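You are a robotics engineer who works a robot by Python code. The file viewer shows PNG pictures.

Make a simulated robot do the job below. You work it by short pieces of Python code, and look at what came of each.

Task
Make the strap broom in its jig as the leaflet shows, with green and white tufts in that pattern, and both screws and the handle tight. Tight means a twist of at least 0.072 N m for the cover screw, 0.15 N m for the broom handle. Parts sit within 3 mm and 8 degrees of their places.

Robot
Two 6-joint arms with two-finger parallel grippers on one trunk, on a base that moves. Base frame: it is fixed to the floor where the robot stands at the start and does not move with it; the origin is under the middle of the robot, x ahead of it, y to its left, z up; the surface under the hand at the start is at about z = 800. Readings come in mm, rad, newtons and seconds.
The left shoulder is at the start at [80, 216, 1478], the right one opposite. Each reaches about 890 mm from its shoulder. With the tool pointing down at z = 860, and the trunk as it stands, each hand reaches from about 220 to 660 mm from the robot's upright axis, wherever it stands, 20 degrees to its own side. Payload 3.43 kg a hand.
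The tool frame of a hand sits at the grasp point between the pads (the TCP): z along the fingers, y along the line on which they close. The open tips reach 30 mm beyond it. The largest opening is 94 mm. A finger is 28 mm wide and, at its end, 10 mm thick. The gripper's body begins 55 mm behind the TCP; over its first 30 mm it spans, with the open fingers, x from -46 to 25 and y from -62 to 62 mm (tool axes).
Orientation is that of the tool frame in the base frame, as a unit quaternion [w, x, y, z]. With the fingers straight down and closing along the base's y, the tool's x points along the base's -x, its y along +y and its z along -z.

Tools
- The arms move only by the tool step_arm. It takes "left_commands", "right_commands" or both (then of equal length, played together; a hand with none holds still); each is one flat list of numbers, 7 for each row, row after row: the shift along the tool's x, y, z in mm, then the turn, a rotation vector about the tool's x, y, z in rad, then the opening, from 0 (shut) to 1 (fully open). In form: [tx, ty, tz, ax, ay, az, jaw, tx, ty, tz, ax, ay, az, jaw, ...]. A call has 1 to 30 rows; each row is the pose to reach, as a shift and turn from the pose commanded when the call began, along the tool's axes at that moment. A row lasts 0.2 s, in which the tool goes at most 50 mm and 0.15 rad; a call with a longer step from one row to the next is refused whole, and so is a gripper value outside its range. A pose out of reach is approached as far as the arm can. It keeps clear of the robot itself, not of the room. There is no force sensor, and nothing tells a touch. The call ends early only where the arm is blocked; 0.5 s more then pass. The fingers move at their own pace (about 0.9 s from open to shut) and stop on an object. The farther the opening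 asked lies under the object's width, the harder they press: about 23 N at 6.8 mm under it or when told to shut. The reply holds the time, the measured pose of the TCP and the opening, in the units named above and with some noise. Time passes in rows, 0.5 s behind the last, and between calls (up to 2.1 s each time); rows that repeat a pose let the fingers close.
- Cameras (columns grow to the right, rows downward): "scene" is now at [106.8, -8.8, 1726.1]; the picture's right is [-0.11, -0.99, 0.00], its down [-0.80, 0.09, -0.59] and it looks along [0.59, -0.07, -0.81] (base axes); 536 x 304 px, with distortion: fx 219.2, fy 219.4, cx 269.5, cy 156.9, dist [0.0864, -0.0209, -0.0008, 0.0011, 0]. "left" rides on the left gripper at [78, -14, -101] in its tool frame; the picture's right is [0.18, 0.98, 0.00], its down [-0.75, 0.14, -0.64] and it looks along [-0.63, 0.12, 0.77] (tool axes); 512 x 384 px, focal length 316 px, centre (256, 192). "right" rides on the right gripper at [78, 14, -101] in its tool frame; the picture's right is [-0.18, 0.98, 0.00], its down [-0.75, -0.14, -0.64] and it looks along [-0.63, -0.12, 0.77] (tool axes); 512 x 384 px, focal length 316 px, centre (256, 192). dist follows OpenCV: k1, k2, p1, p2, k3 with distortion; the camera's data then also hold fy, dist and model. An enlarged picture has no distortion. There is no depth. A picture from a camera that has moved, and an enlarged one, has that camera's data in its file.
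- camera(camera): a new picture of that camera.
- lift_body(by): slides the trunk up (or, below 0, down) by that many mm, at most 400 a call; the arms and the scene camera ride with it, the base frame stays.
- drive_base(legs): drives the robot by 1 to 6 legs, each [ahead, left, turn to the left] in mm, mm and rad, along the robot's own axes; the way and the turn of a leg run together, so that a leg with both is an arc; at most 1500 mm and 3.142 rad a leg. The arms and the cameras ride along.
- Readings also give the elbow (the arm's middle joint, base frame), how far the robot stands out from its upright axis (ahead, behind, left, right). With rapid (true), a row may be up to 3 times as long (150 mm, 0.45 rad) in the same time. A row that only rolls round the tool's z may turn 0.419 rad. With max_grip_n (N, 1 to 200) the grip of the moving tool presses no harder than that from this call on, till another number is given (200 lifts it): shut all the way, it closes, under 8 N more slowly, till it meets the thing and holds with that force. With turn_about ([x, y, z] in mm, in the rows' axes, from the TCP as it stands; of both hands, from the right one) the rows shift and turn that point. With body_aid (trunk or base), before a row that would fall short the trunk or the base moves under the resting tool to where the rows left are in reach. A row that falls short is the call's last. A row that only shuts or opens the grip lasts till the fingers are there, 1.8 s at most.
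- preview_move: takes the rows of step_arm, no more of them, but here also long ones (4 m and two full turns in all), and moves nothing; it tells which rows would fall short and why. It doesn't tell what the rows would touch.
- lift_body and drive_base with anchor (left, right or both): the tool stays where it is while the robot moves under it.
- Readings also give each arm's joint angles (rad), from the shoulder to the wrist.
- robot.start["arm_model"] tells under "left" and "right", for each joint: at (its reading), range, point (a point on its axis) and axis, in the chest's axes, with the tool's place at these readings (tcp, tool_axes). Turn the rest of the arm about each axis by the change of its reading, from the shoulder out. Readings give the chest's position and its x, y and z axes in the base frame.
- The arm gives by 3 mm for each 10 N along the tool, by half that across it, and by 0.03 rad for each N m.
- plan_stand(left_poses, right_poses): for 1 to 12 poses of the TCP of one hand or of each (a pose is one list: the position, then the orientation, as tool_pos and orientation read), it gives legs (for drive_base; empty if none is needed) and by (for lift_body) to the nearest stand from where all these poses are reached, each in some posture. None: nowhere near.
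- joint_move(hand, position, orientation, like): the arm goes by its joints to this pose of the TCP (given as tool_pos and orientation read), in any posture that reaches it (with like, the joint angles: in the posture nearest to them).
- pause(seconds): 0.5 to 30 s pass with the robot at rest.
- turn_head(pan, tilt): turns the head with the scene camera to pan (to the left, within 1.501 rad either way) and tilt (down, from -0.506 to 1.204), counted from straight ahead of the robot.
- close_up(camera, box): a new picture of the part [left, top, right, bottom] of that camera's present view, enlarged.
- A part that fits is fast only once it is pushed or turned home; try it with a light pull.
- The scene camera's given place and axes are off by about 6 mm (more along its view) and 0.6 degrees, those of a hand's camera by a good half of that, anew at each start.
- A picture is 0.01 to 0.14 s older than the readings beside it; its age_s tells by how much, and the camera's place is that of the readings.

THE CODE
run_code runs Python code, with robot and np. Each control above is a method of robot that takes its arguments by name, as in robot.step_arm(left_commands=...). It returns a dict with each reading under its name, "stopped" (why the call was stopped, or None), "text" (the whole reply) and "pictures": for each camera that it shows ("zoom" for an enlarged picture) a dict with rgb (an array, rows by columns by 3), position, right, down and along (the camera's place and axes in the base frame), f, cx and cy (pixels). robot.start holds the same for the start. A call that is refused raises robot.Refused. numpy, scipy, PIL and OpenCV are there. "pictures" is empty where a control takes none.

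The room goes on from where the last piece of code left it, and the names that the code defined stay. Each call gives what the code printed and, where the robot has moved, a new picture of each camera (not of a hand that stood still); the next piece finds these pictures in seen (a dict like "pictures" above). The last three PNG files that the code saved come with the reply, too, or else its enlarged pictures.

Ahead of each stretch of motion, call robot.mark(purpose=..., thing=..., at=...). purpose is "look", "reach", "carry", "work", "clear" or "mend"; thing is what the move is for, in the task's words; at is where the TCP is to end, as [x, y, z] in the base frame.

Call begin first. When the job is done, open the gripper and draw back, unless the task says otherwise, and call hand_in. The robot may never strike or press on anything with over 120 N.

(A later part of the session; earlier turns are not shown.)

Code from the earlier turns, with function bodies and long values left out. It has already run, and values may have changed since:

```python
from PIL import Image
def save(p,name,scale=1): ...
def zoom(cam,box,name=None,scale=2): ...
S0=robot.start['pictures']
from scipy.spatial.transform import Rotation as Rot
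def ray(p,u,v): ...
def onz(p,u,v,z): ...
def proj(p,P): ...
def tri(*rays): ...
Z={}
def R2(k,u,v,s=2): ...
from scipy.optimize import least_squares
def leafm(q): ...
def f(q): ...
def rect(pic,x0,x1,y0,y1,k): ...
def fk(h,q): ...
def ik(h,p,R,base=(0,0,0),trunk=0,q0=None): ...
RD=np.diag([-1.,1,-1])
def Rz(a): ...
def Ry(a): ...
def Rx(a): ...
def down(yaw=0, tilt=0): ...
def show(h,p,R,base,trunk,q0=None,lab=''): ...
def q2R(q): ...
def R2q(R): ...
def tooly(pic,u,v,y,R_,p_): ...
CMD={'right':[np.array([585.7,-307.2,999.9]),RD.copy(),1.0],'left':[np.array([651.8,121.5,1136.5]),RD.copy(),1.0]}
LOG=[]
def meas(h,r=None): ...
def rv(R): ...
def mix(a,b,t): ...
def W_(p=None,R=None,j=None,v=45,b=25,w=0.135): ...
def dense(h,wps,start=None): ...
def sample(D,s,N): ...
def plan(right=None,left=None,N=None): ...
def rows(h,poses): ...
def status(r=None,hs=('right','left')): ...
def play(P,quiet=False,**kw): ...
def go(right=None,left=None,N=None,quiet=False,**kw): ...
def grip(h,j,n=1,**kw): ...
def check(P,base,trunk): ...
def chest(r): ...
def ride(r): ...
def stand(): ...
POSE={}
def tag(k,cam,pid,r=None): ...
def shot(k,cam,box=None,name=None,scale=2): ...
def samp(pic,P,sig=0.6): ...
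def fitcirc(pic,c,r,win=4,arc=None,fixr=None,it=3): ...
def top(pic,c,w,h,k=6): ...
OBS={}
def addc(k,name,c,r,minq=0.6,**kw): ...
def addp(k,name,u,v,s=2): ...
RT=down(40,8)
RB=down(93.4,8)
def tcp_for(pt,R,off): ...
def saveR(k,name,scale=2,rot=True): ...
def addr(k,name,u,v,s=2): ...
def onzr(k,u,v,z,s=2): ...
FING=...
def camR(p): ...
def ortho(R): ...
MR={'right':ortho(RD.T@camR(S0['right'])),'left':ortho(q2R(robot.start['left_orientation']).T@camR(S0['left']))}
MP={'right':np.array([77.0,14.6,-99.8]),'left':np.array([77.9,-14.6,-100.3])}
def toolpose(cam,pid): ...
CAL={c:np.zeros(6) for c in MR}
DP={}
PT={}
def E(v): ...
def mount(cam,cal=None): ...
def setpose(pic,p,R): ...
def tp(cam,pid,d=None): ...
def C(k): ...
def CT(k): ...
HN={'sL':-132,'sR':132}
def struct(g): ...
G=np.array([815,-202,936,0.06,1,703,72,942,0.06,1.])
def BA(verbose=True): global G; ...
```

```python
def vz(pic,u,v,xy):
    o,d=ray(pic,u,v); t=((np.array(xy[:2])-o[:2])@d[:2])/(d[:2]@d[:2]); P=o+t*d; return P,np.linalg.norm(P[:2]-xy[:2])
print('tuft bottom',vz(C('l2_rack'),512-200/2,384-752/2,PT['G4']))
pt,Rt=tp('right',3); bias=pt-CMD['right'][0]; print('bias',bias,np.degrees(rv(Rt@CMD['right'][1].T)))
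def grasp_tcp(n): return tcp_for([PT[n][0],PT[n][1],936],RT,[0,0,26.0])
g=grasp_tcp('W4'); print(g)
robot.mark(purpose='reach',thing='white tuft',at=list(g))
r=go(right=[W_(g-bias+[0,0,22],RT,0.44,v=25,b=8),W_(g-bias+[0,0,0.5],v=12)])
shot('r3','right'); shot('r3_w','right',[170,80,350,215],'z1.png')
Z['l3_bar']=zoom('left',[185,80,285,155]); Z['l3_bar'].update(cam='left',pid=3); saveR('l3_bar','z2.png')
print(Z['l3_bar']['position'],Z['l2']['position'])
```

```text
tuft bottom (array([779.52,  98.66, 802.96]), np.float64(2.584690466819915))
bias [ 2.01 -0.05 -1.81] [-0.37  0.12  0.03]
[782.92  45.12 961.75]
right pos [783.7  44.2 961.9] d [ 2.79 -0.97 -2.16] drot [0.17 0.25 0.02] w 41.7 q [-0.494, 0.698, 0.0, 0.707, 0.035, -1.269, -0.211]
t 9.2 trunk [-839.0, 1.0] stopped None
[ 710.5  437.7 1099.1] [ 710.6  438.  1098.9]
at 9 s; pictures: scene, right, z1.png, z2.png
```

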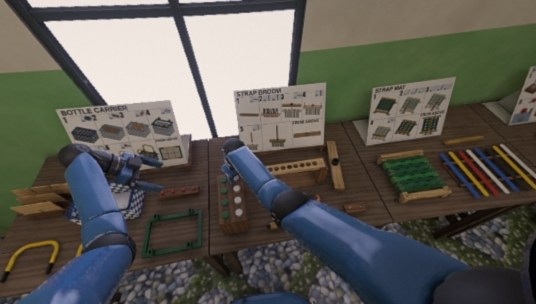

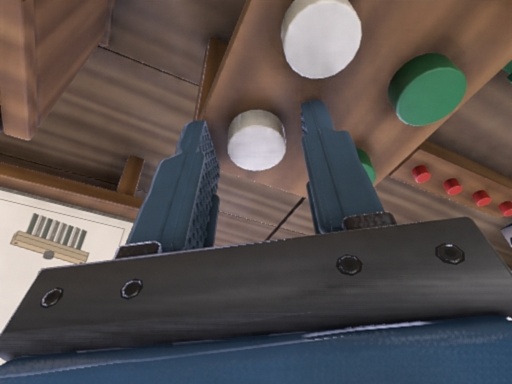

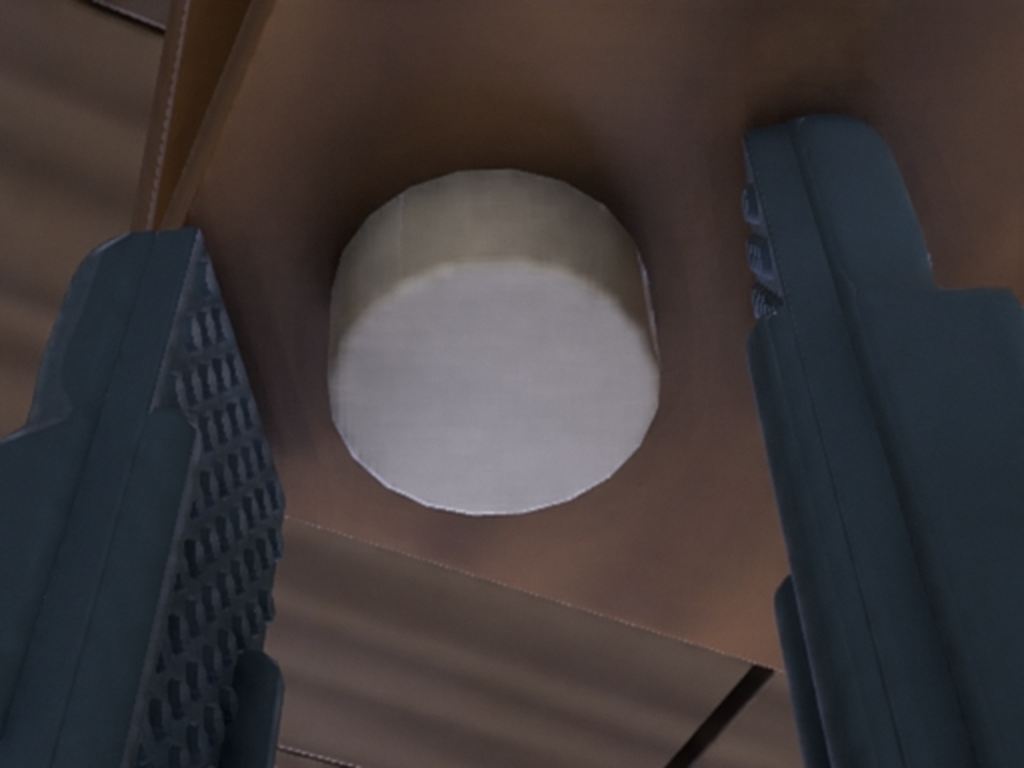

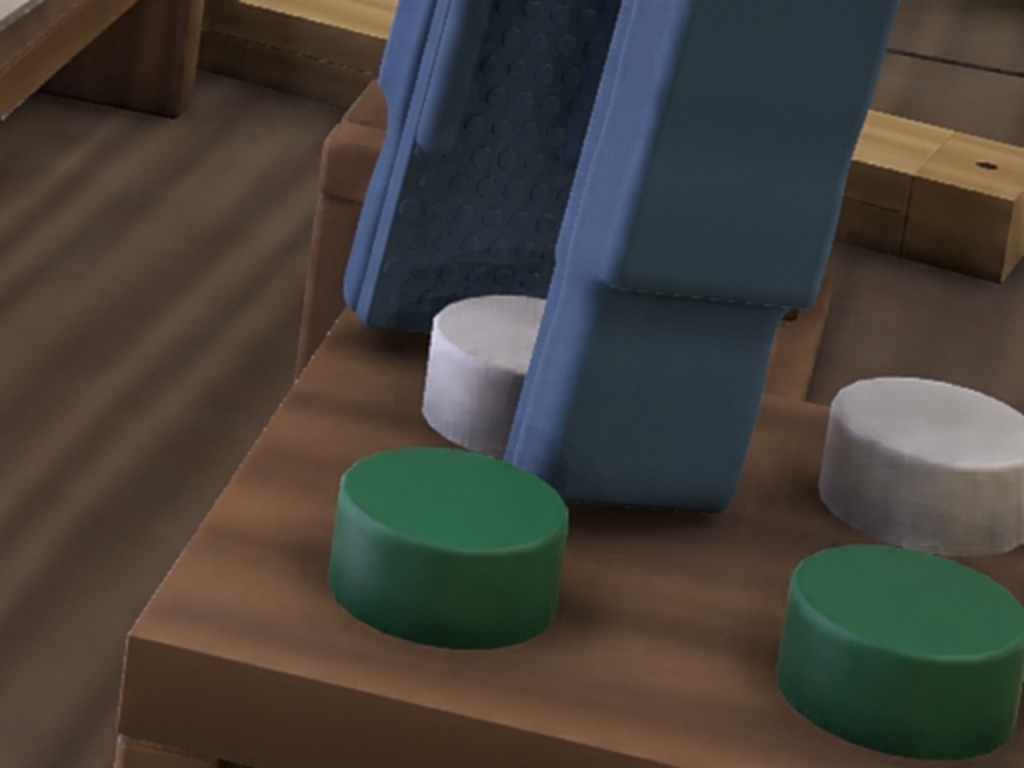

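```python
addc('r3_w','W4',PT['W4'],13.1,arc=(-60,140),win=2)
shot('r3_b','right',[260,0,480,165]); addc('r3_b','W3',PT['W3'],13.1,arc=(-60,140),win=2); addc('r3_b','G3',PT['G3'],13.1,arc=(-20,170),win=2)
FING+= [('r3_w',14,-1,199,228,41.6),('r3_w',-14,-1,286,500,41.6),('r3_w',14,1,743,133,41.6)]
s=BA()
pt,Rt=tp('right',Z['r3']['pid']); print('head top in tool',Rt.T@(PT['W4']-pt))
robot.mark(purpose='reach',thing='white tuft',at=list(CMD['right'][0]))
r=grip('right',0.17)
p0=CMD['right'][0].copy()
def over(n,zb): # TCP for the tuft's lower end at height zb over hole n
    return tcp_for([PT[n][0],PT[n][1],zb+132],RB,[0,0,26.0])
tgt=over('h2',946)-bias
P=plan(right=[W_(p0+[0,0,15],v=15,b=5),W_(p0+[0,0,147],v=35,b=8),W_(tgt,RB,v=40)])
check(P,*stand())
robot.mark(purpose='carry',thing='white tuft',at=list(over('h2',811)))
r=play(P)
def lshot(k,box,name=None):
    Z[k]=zoom('left',box); Z[k].update(cam='left',pid=3)
    if name: saveR(k,name)
shot('r4','right'); shot('r4_t','right',[190,0,330,105],'z1.png'); lshot('l4',[170,95,290,185],'z2.png'); shot('s4','scene',[250,135,330,190],'z3.png')
print(Z['l4']['position'],r['left_tool_pos'])
```

```text
r3_w W4 [783.4   47.37 940.1 ] r 13.07 q 1.00 
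r3_b W3 [731.36  43.47 940.1 ] r 13.18 q 0.99 
r3_b G3 [727.76  95.41 940.1 ] r 13.17 q 1.00 
scene [ 3.23  0.81  8.24  1.41 -0.27 -9.99]
right [-2.58 -1.48  0.6   0.05  0.66 -1.06]
left [-1.78 -1.71 -2.1  -3.73  6.19 -0.93]
G [820.8585, -204.6925, 934.6674, 0.0716, 1.0003, 706.4643, 67.7435, 940.0835, 0.0707, 0.9974]
cost 25.32265829251044 228
fing [ 0.38 -0.48  0.55  1.18 -1.11 -0.55 -1.27  0.57  0.56 -0.68  1.11  1.44 -1.55 -0.22  0.41 -0.69  0.83  1.11 -1.56 -0.23]
head top in tool [-0.95 -0.26 22.19]
right pos [783.9  44.3 962.4] d [ 2.99 -0.87 -1.66] drot [0.17 0.25 0.02] w 25.0 q [-0.494, 0.7, 0.0, 0.709, 0.035, -1.271, -0.209]
t 9.8 trunk [-839.0, 1.0] stopped None
right 13 rows; worst margin 0.13 j5 at [ 813.88 -135.92 1105.56] err 0.0 max dq 0.17 end q [-0.14  0.65  0.    1.25  0.15 -1.88 -1.44]
right pos [ 816.8 -136.3 1103.8] d [ 2.92 -0.38 -1.76] drot [-0.3   0.17 -0.14] w 25.0 q [-0.145, 0.654, 0.0, 1.234, 0.141, -1.878, -1.436]
t 13.0 trunk [-839.0, 1.0] stopped None
[ 710.6  437.9 1099. ] [745.0, 318.2, 1073.5]
at 13 s; pictures: scene, right, z1.png, z2.png, z3.png
```

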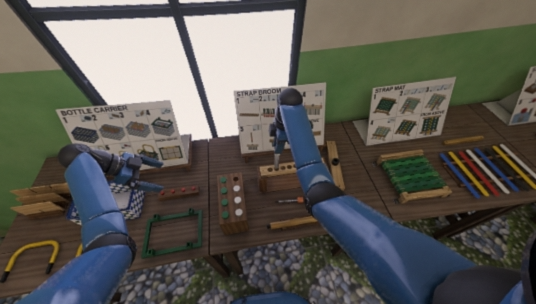

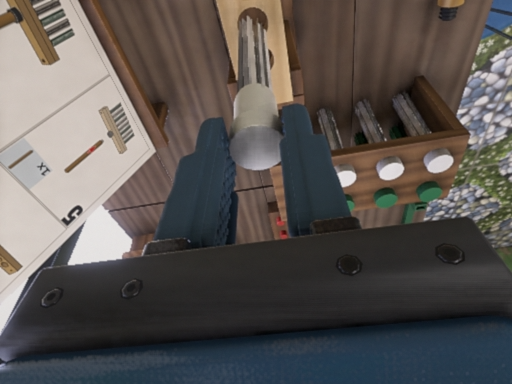

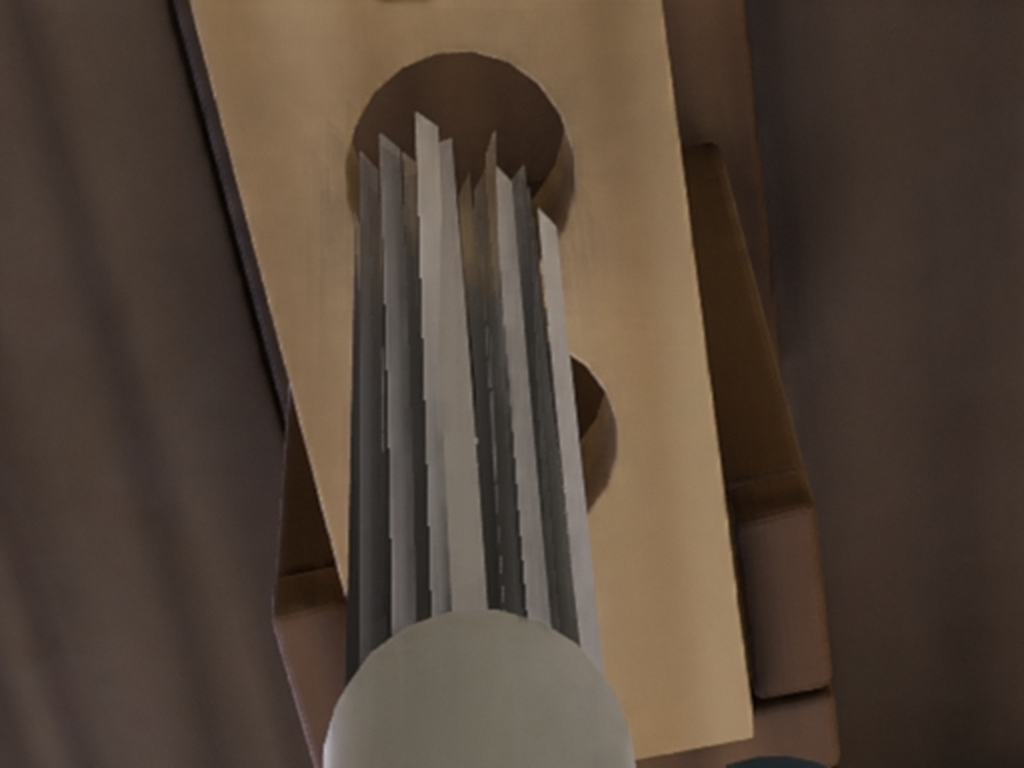

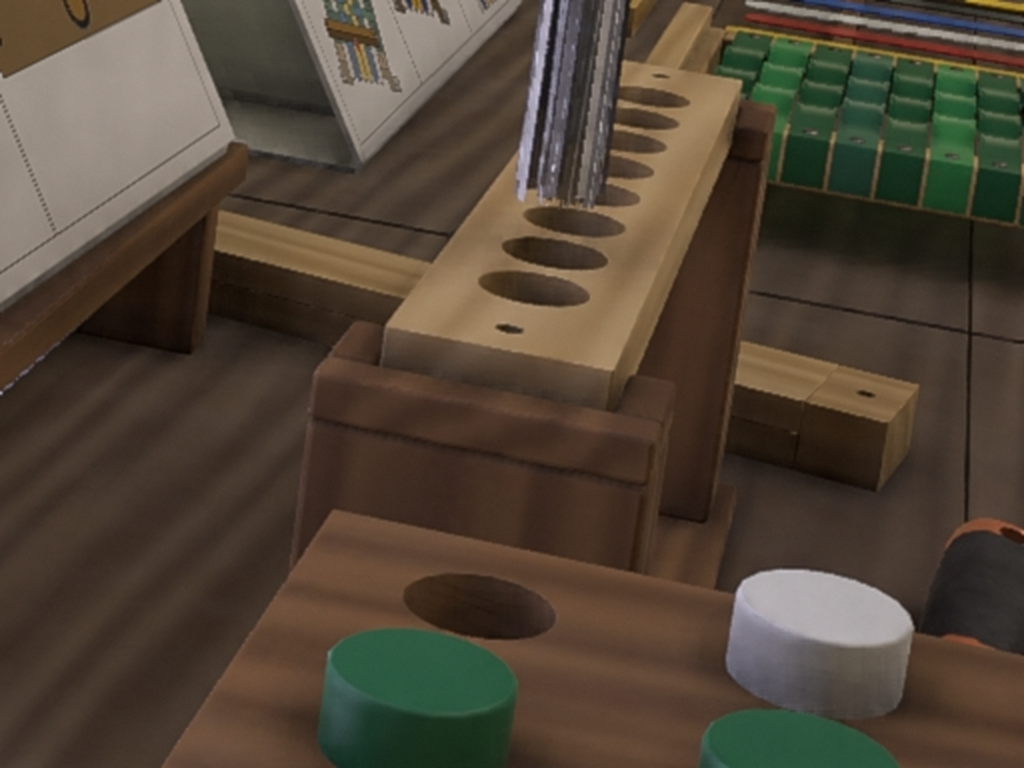

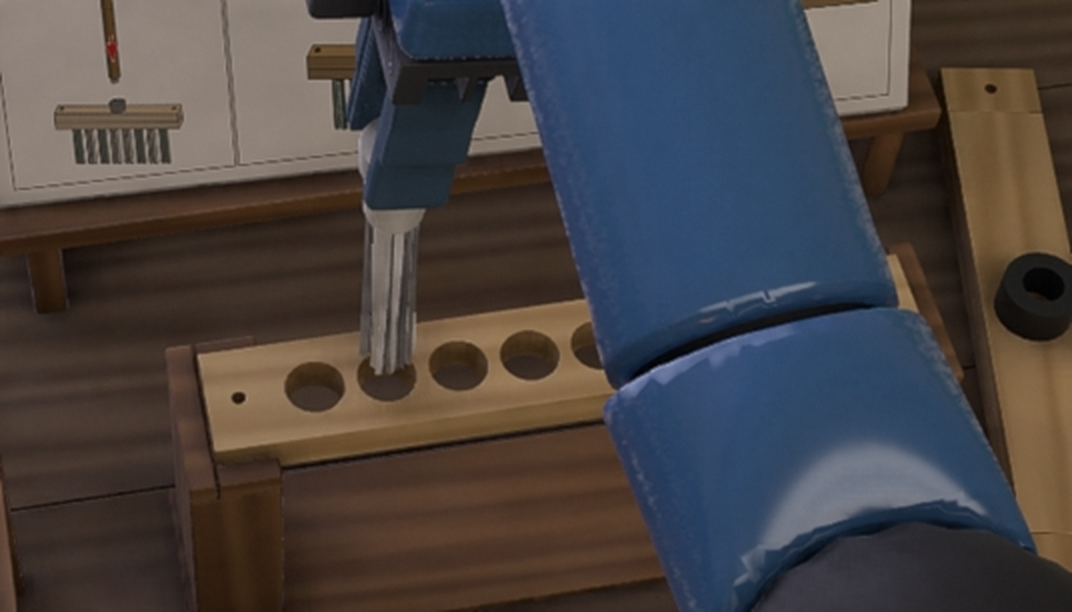

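```python
def addC(k,n,r,minq=0.7,**kw):
    pic=C(k); o=fitcirc(pic,PT[n],r,**kw)
    if o is None: print(k,n,'none'); return
    print(k,n,'off',o[0][:2]-PT[n][:2],'r %.2f q %.2f'%o[1:],'' if o[2]>=minq else 'DROPPED')
    if o[2]>=minq: OBS[(k,n)]=proj(pic,o[0])
    return o
for n in ('h1','h3','h4'): addC('s4',n,11.8,win=2)
addC('s4','sL',2.75,win=2); addp('s4','cB',990,89)
for n in ('h1','h2','h3'): addC('l4',n,11.8,win=3)
addr('l4','sR',660,76); addr('l4','b_nr',741,80);addr('l4','b_nl',614,373)
addC('r4_t','h2',11.8,win=2,arc=(175,375),fixr=11.8); addp('r4_t','b_nl',753,737)
shot('r4_k','right',[300,70,480,215]); 
for n in ('W1','W2','G1','G2'): addC('r4_k',n,13.1,win=2,arc=(20,170),fixr=13.15)
s=BA()
def rr_(k,u,v):
    H_,W__=Z[k]['rgb'].shape[:2]; return ray(C(k),W__-u/2,H_-v/2)
def r_(k,u,v): return ray(C(k),u/2,v/2)
def plane(a,b): n=np.cross(a[1],b[1]); n/=np.linalg.norm(n); return n,n@a[0]
def axis_at(pl,z):
    A=np.array([n[:2] for n,d in pl]); b=np.array([d-n[2]*z for n,d in pl]); x=np.linalg.lstsq(A,b,rcond=None)[0]; return x,A@x-b
pl=[plane(r_('r4_t',457,232),r_('r4_t',474,668)),plane(rr_('l4',561,190),rr_('l4',586,0)),plane(r_('s4',388,350),r_('s4',391,240))]
for z_ in (946,1000,1080): print(z_,axis_at(pl,z_))
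print(PT['h2']); print(vz(C('l4'),512-560/2,384-199/2,PT['h2']))
pt,Rt=tp('right',Z['r4']['pid']); print('true-cmd',pt-CMD['right'][0],np.degrees(rv(Rt@CMD['right'][1].T)))
```

```text
s4 h1 off [-0.11  0.22] r 11.81 q 0.97 
s4 h3 off [-0.07  0.16] r 11.81 q 0.91 
s4 h4 off [-0.02  0.1 ] r 11.81 q 0.94 
s4 sL off [-0.12  0.04] r 2.58 q 0.90 
l4 h1 off [-0.19  0.39] r 11.73 q 0.82 
l4 h2 off [-0.22  0.62] r 11.74 q 0.70 
l4 h3 off [-0.26  0.69] r 11.73 q 0.68 DROPPED
r4_t h2 off [-0.11 -0.52] r 11.80 q 1.00 
r4_k W1 off [-1.29  0.16] r 13.15 q 0.94 
r4_k W2 off [-0.94  0.08] r 13.15 q 0.98 
r4_k G1 off [-1.4   0.25] r 13.15 q 0.76 
r4_k G2 off [-1.34  0.07] r 13.15 q 0.80 
scene [  3.66   0.43   7.71   1.15  -0.44 -10.54]
right [-2.75 -1.    0.72  0.02 -2.54 -2.02]
left [-1.49 -1.63 -2.27 -4.04  6.14 -0.96]
G [821.1716, -205.0151, 934.4585, 0.0726, 1.0009, 706.5131, 67.6926, 939.9285, 0.0709, 0.9984]
cost 30.208871867849126 274
fing [ 0.37 -0.53  0.59  1.13 -1.01 -0.6  -1.1   0.6   0.52 -0.72  1.13  1.41 -1.53 -0.27  0.36 -0.73  0.85  1.09 -1.56 -0.28]
946 (array([ 816.44, -132.64]), array([ 0.02,  0.02, -0.01]))
1000 (array([ 816.84, -131.71]), array([ 0.17,  0.18, -0.05]))
1080 (array([ 817.42, -130.34]), array([ 0.39,  0.42, -0.12]))
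[ 815.91 -132.64  934.46]
(array([ 816.41, -132.55,  946.91]), np.float64(0.5165579254623199))
true-cmd [ 3.16 -0.04 -1.95] [-0.32  0.14 -0.21]
at 13 s; pictures: 065_zoom.png
```

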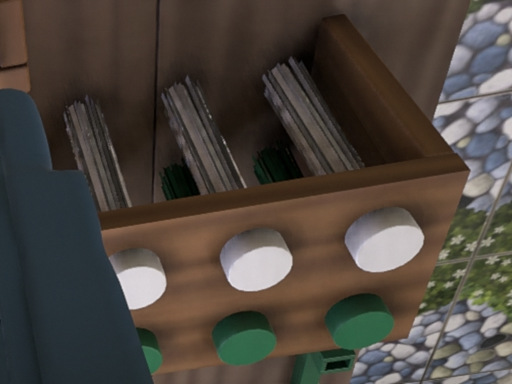

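```python
p0=CMD['right'][0].copy()
r=go(right=[W_(p0+[-0.6,0,-20],v=10,b=3),W_(p0+[-0.9,-0.3,-98],v=25)])
shot('r5','right'); shot('r5_t','right',[170,20,350,155],'z1.png'); lshot('l5',[170,95,290,185],'z2.png'); shot('s5','scene',[250,140,320,190],'z3.png')
```

```text
right pos [ 814.7 -135.9 1006.5] d [ 1.72  0.32 -1.06] drot [-0.3   0.18 -0.3 ] w 25.0 q [-0.143, 0.628, 0.0, 0.974, 0.134, -1.592, -1.477]
t 14.9 trunk [-839.0, 1.0] stopped None
at 15 s; pictures: scene, right, z1.png, z2.png, z3.png
```

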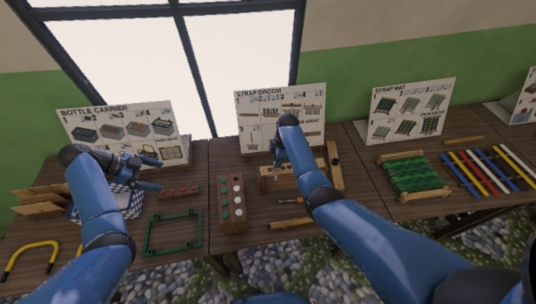

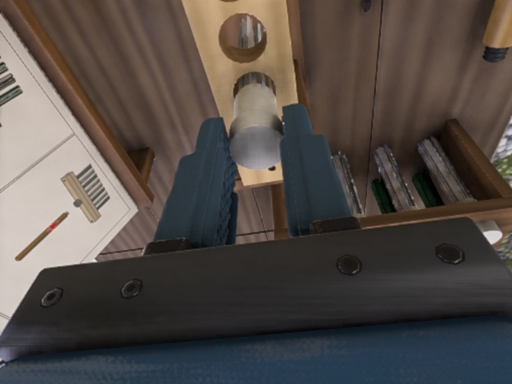

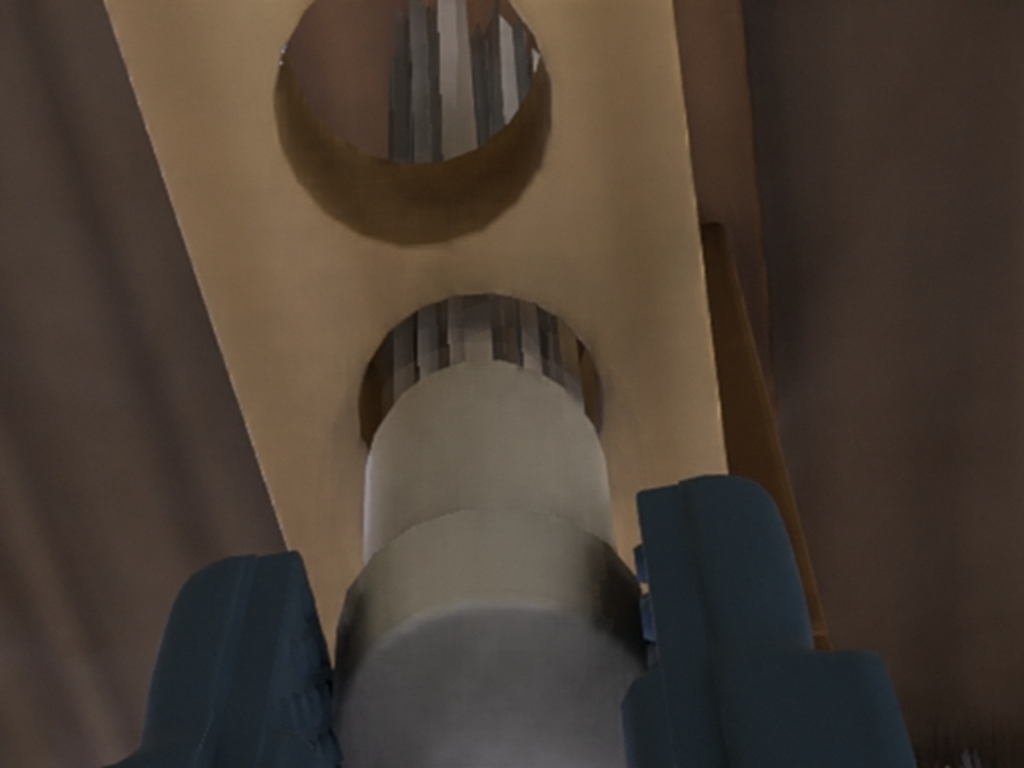

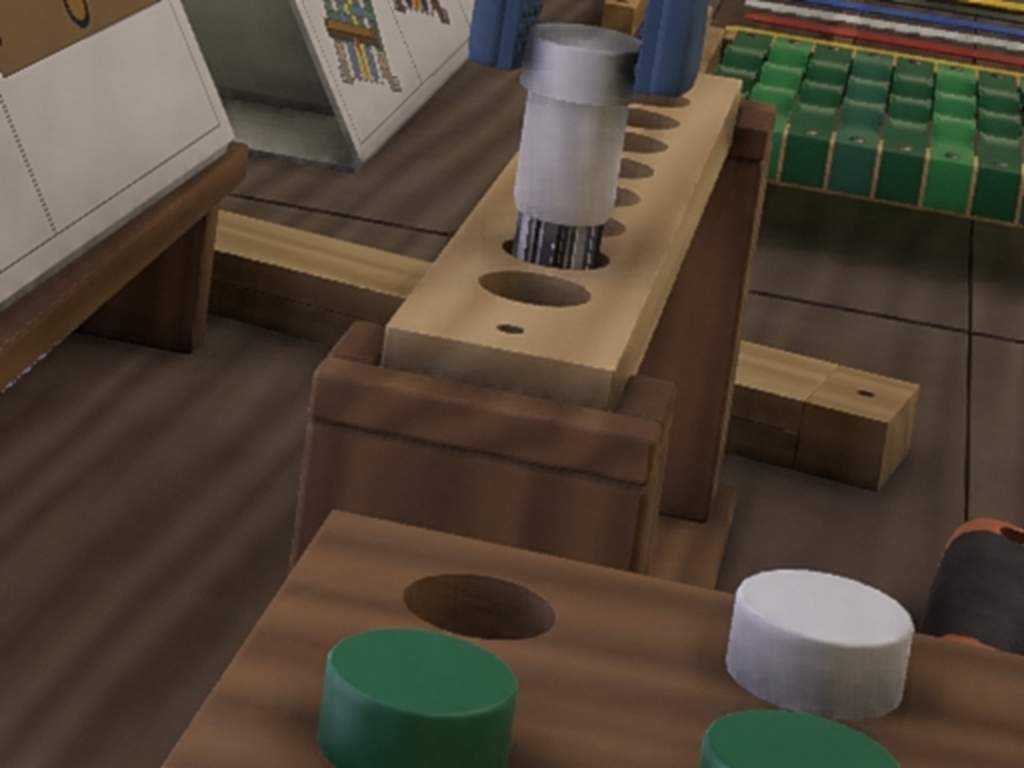

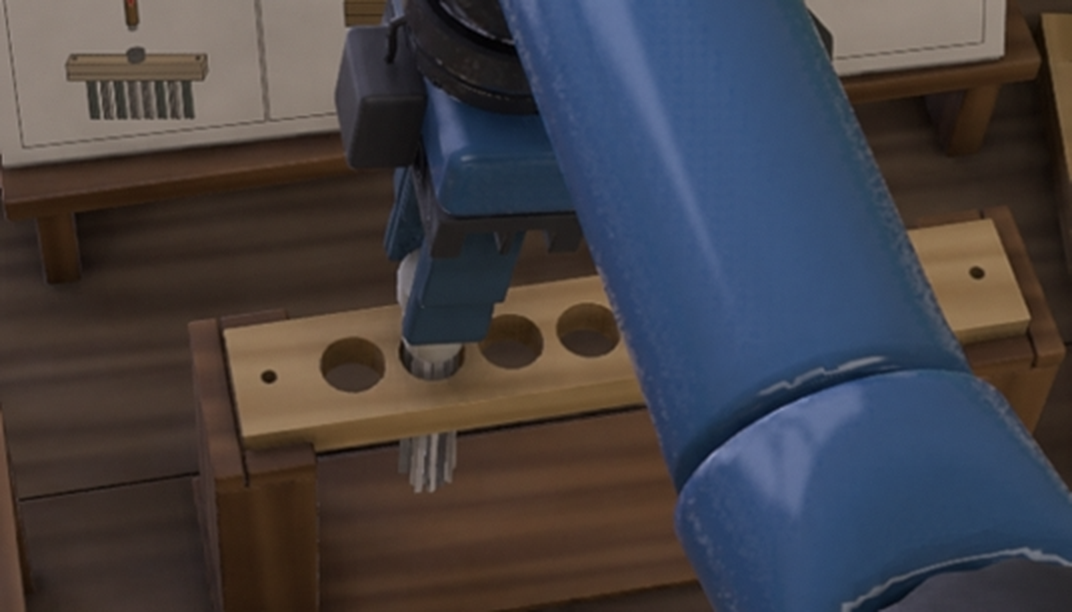

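```python
addC('r5_t','h3',11.8,win=2,arc=(0,360)); addC('s5','sR',2.75,win=2)
p0=CMD['right'][0].copy()
r=go(right=[W_(p0+[0.7,0,-6],v=6,b=2),W_(p0+[0.7,0,-40.5],v=10)])
shot('r6','right'); shot('r6_t','right',[170,20,350,155],'z1.png'); lshot('l6',[170,95,290,185],'z2.png')
```

```text
r5_t h3 off [-0.33  0.93] r 11.94 q 0.97 
s5 sR off [-0.1   0.05] r 2.58 q 0.97 
right pos [ 816.  -137.6  967.4] d [ 2.32 -1.38  0.34] drot [-0.21  0.1  -0.3 ] w 25.0 q [-0.143, 0.663, 0.0, 0.791, 0.136, -1.445, -1.496]
t 16.5 trunk [-839.0, 1.0] stopped None
at 17 s; pictures: scene, right, z1.png, z2.png
```

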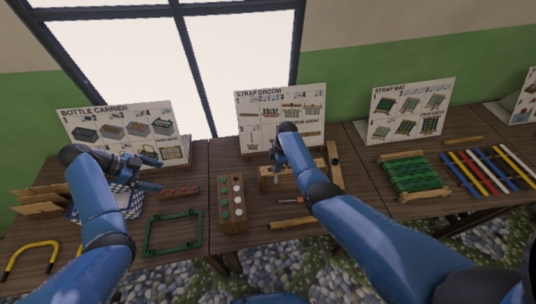

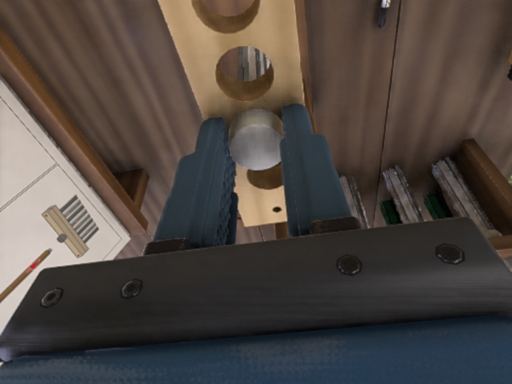

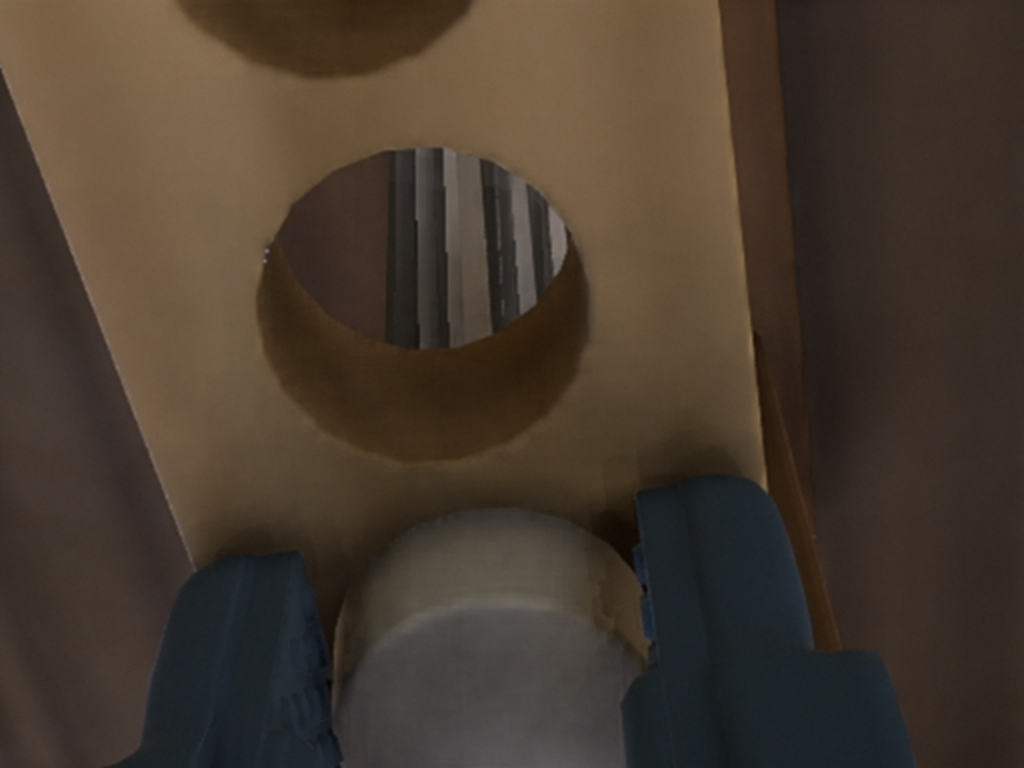

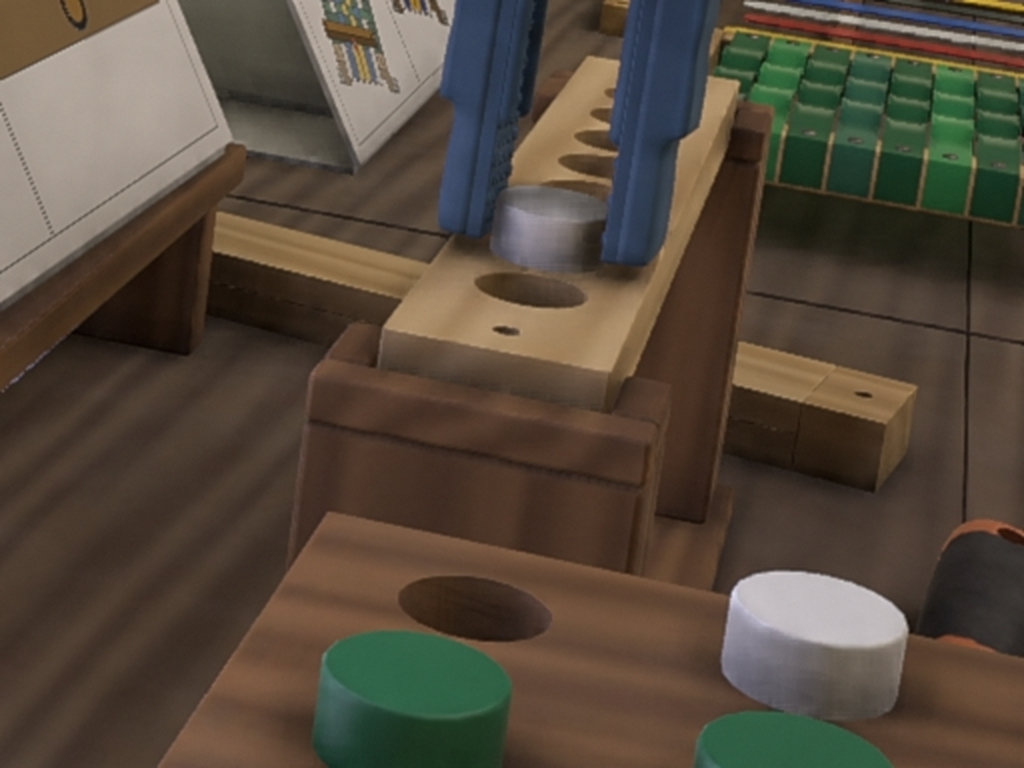

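```python
addC('r6_t','h3',11.8,win=2); shot('r6_u','right',[220,140,320,235]); addC('r6_u','sL',2.75,win=2)
s=BA(False)
for k in ('r2','r3','r4','r5','r6'):
    pid=Z[k]['pid']; pt,Rt=tp('right',pid); (pm,Rm),(pc,Rc)=POSE[('right',pid)]
    print(k,'true-cmd',pt-pc,'read-cmd',pm-pc,'cam-cmd',Z[k]['position']-Rt@MP['right']-pc,np.degrees(rv(Rt@Rc.T)))
bias=np.array([2.6,-0.3,-1.8])
def to_tuft(n,colour):
    p0=CMD['right'][0].copy(); g=grasp_tcp(n)
    robot.mark(purpose='clear',thing='tuft in the bar',at=list(p0))
    grip('right',0.43,quiet=True)
    robot.mark(purpose='reach',thing=colour+' tuft',at=list(g))
    g=g-bias
    P=plan(right=[W_(p0+[0,0,38],v=25,b=18),W_([g[0],g[1],g[2]+42],RT,v=45,b=18),W_(g+[0,0,0.2],v=15)])
    check(P,*stand()); play(P)
    shot('rg_'+n,'right',[170,80,350,215],'z1.png'); lshot('lg_'+n,[60,30,290,165],'z2.png')
    o=addC('rg_'+n,n,13.1,win=2.5,arc=(-60,140))
    pt,Rt=tp('right',len(LOG)); print('head top in tool',Rt.T@(o[0]-pt),'r',o[1])
to_tuft('W3','white')
```

```text
r6_t h3 off [ 0.25 -0.72] r 11.80 q 0.94 
r6_u sL off [ 0.49 -1.16] r 2.88 q 1.00 
r2 true-cmd [ 2.14 -0.11 -1.87] read-cmd [ 1.96  0.15 -2.07] cam-cmd [ 2.58  0.39 -1.14] [-0.37  0.12  0.04]
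r3 true-cmd [ 1.77 -0.43 -2.1 ] read-cmd [ 2.79 -0.97 -2.16] cam-cmd [ 1.66  0.01 -2.13] [0.2  0.16 0.02]
r4 true-cmd [ 3.19  0.01 -1.96] read-cmd [ 2.92 -0.38 -1.76] cam-cmd [ 3.67 -0.16 -1.79] [-0.32  0.14 -0.22]
r5 true-cmd [ 3.04 -0.64 -1.25] read-cmd [ 1.72  0.32 -1.06] cam-cmd [ 3.79 -0.14 -1.05] [-0.29  0.1  -0.32]
r6 true-cmd [ 3.3  -0.    1.24] read-cmd [ 2.32 -1.38  0.34] cam-cmd [4.96 0.42 1.32] [-0.26  0.04 -0.3 ]
right 12 rows; worst margin 0.41 j5 at [ 787.61  -81.56 1005.21] err 0.0 max dq 0.18 end q [-0.54  0.49  0.    1.07  0.02 -1.43 -0.16]
right pos [729.1  40.8 962.9] d [ 0.25 -0.84 -0.85] drot [0.1  0.1  0.01] w 40.3 q [-0.538, 0.492, 0.0, 1.066, 0.026, -1.422, -0.162]
t 20.2 trunk [-839.0, 1.0] stopped None
rg_W3 W3 off [0.53 0.5 ] r 13.10 q 0.99 
head top in tool [-2.02 -0.9  23.53] r 13.095316580098215
at 20 s; pictures: scene, right, z1.png, z2.png
```

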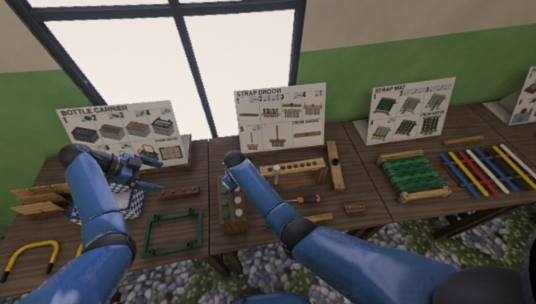

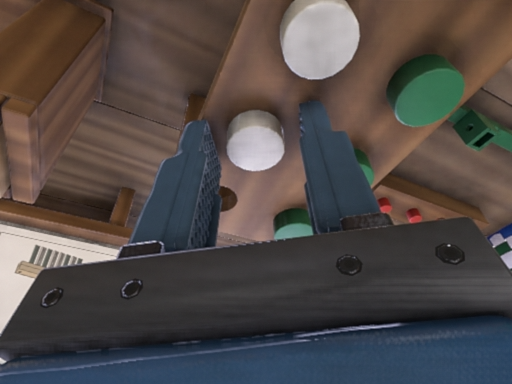

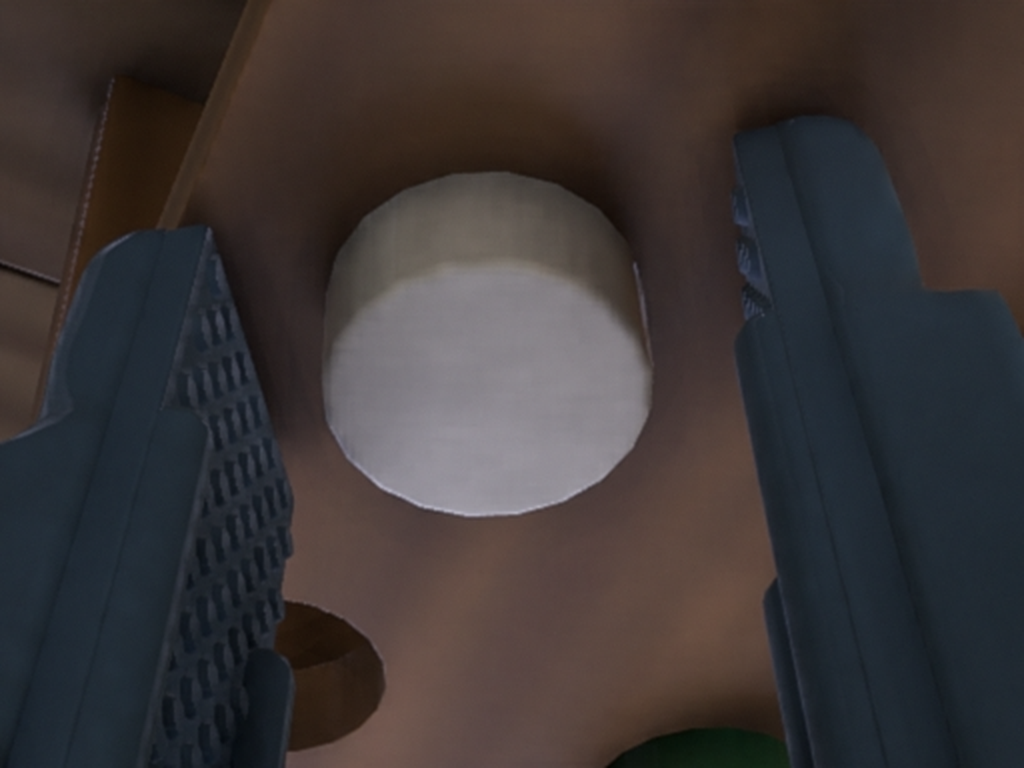

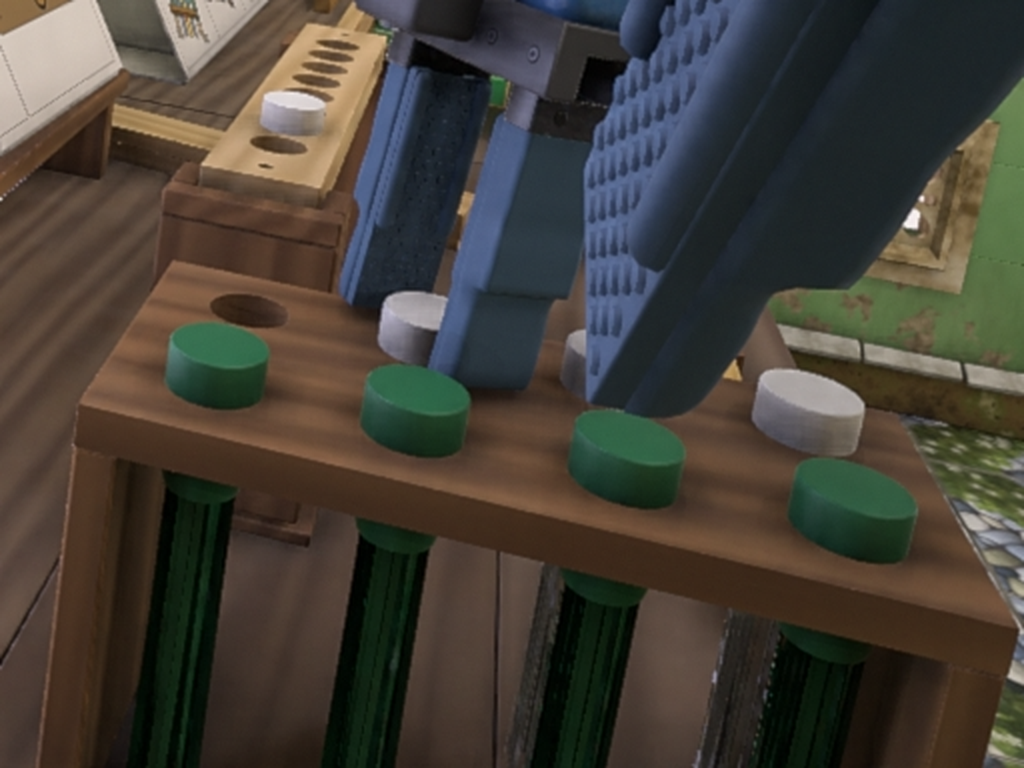

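```python
seat_off=LOG[Z['r6']['pid']-1][1]['right'][0]-PT['h2']; print(seat_off)
def carry_tuft(hn,colour,top_=1099):
    robot.mark(purpose='reach',thing=colour+' tuft',at=list(CMD['right'][0]+bias))
    r=grip('right',0.17,quiet=True); print('width',r['right_width'])
    p0=CMD['right'][0].copy(); seat=PT[hn]+seat_off
    robot.mark(purpose='carry',thing=colour+' tuft',at=list(seat+bias))
    hv=np.array([seat[0],seat[1],1111.]); up_=np.array([p0[0],p0[1],top_+4.])
    P=plan(right=[W_(p0+[0,0,15],v=18,b=5),W_(up_,v=38,b=8),W_(hv,RB,v=42,b=5),W_(hv-[0,0,6],v=20)])
    check(P,*stand()); play(P)
    k='rh_'+hn
    shot(k,'right',[190,0,330,105],'z1.png'); lshot('lh_'+hn,[175,115,265,182],'z2.png'); shot('sh_'+hn,'scene',[255,145,325,190],'z3.png')
    o=fitcirc(C(k),PT[hn],11.8,win=2.5,arc=(175,375),fixr=11.8); print('hole px',proj(C(k),o[0])*2,'q',o[2],'(first tuft:',OBS[('r4_t','h2')]*2,')')
carry_tuft('h4','white')
```

```text
[-2.22 -3.6  32.66]
width 25.4
right 13 rows; worst margin 0.09 j5 at [ 803.05 -154.85 1109.67] err 0.0 max dq 0.19 end q [-0.04  0.64  0.    1.26  0.15 -1.9  -1.54]
right pos [ 819.9 -196.1 1105.9] d [ 2.02 -1.99  0.9 ] drot [-0.21  0.09 -0.14] w 25.3 q [-0.037, 0.648, 0.0, 1.25, 0.143, -1.897, -1.541]
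t 24.0 trunk [-839.0, 1.0] stopped None
hole px [458.34 195.06] q 0.9850746268656716 (first tuft: [459.7  177.42] )
at 24 s; pictures: scene, right, z1.png, z2.png, z3.png
```

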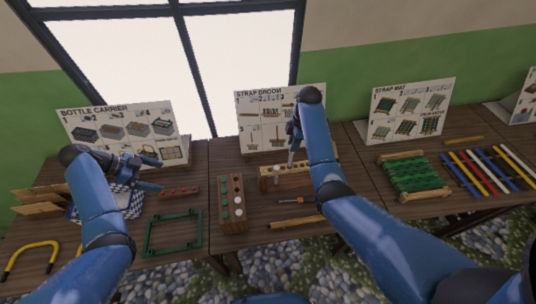

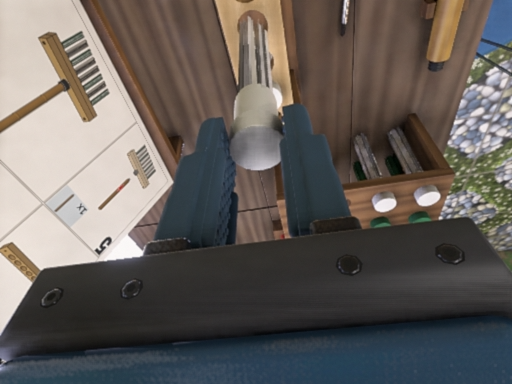

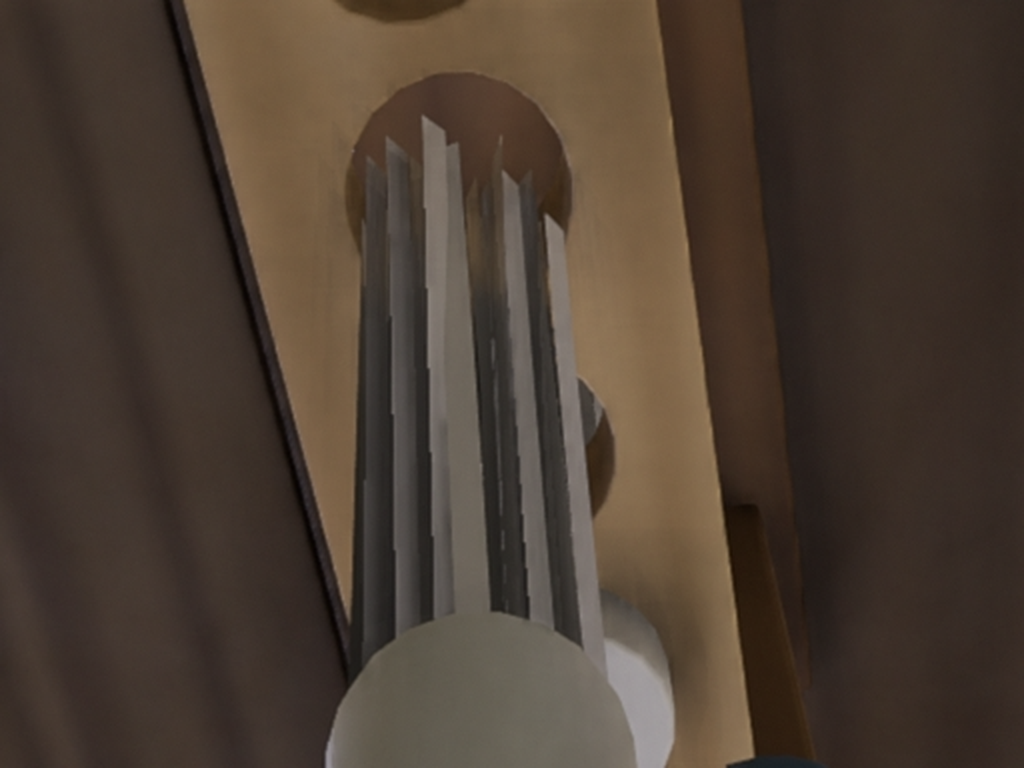

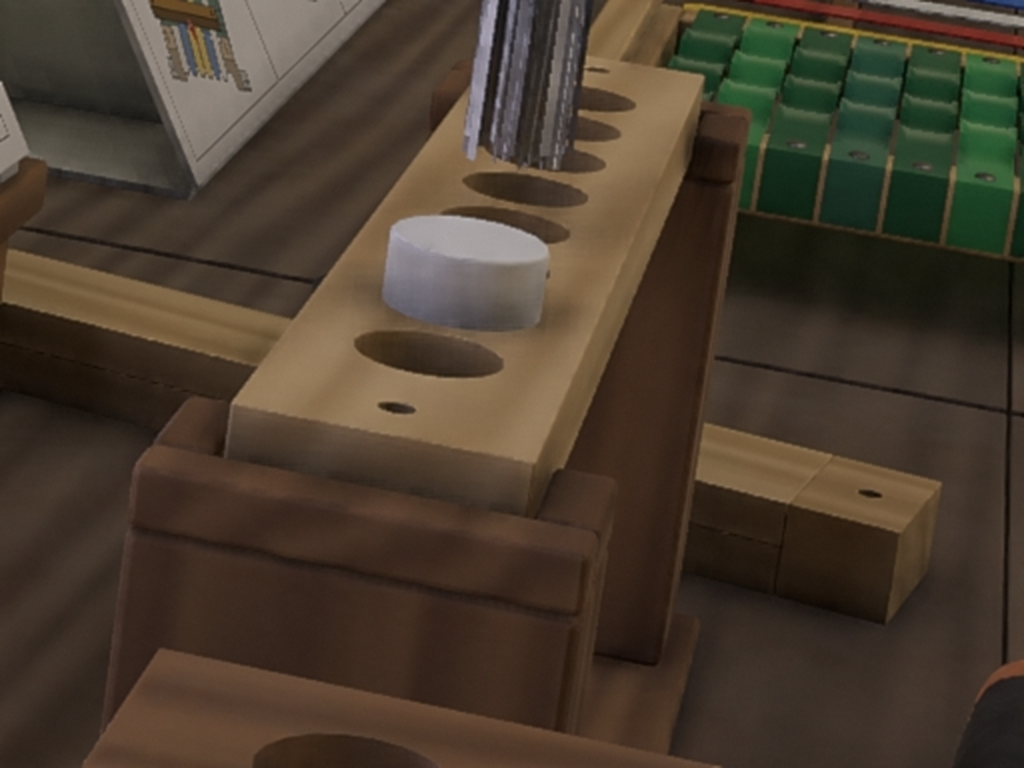

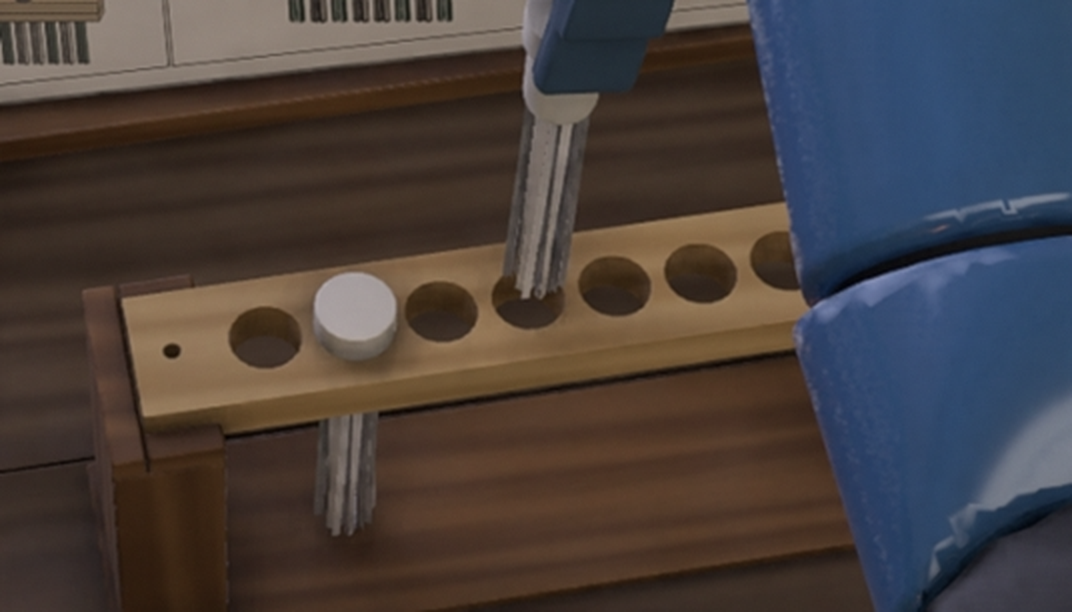

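```python
def lower_tuft(hn,dx,dy):
    p0=CMD['right'][0].copy(); seat=PT[hn]+seat_off; a=np.array([p0[0]+dx,p0[1]+dy,p0[2]])
    go(right=[W_(a-[0,0,6],v=8,b=2),W_(a-[0,0,22],v=12,b=3),W_([a[0],a[1],seat[2]+42],v=30,b=3),W_([a[0],a[1],seat[2]+27],v=10)])
    shot('rc_'+hn,'right',[170,20,350,155],'z1.png'); lshot('lc_'+hn,[175,115,265,182],'z2.png')
lower_tuft('h4',0.2,0.7)
```

```text
right pos [ 820.8 -193.3  991.3] d [ 2.72  0.11 -2.76] drot [-0.21  0.09 -0.14] w 25.3 q [-0.042, 0.634, 0.0, 0.92, 0.136, -1.557, -1.585]
t 25.8 trunk [-839.0, 1.0] stopped None
at 26 s; pictures: scene, right, z1.png, z2.png
```

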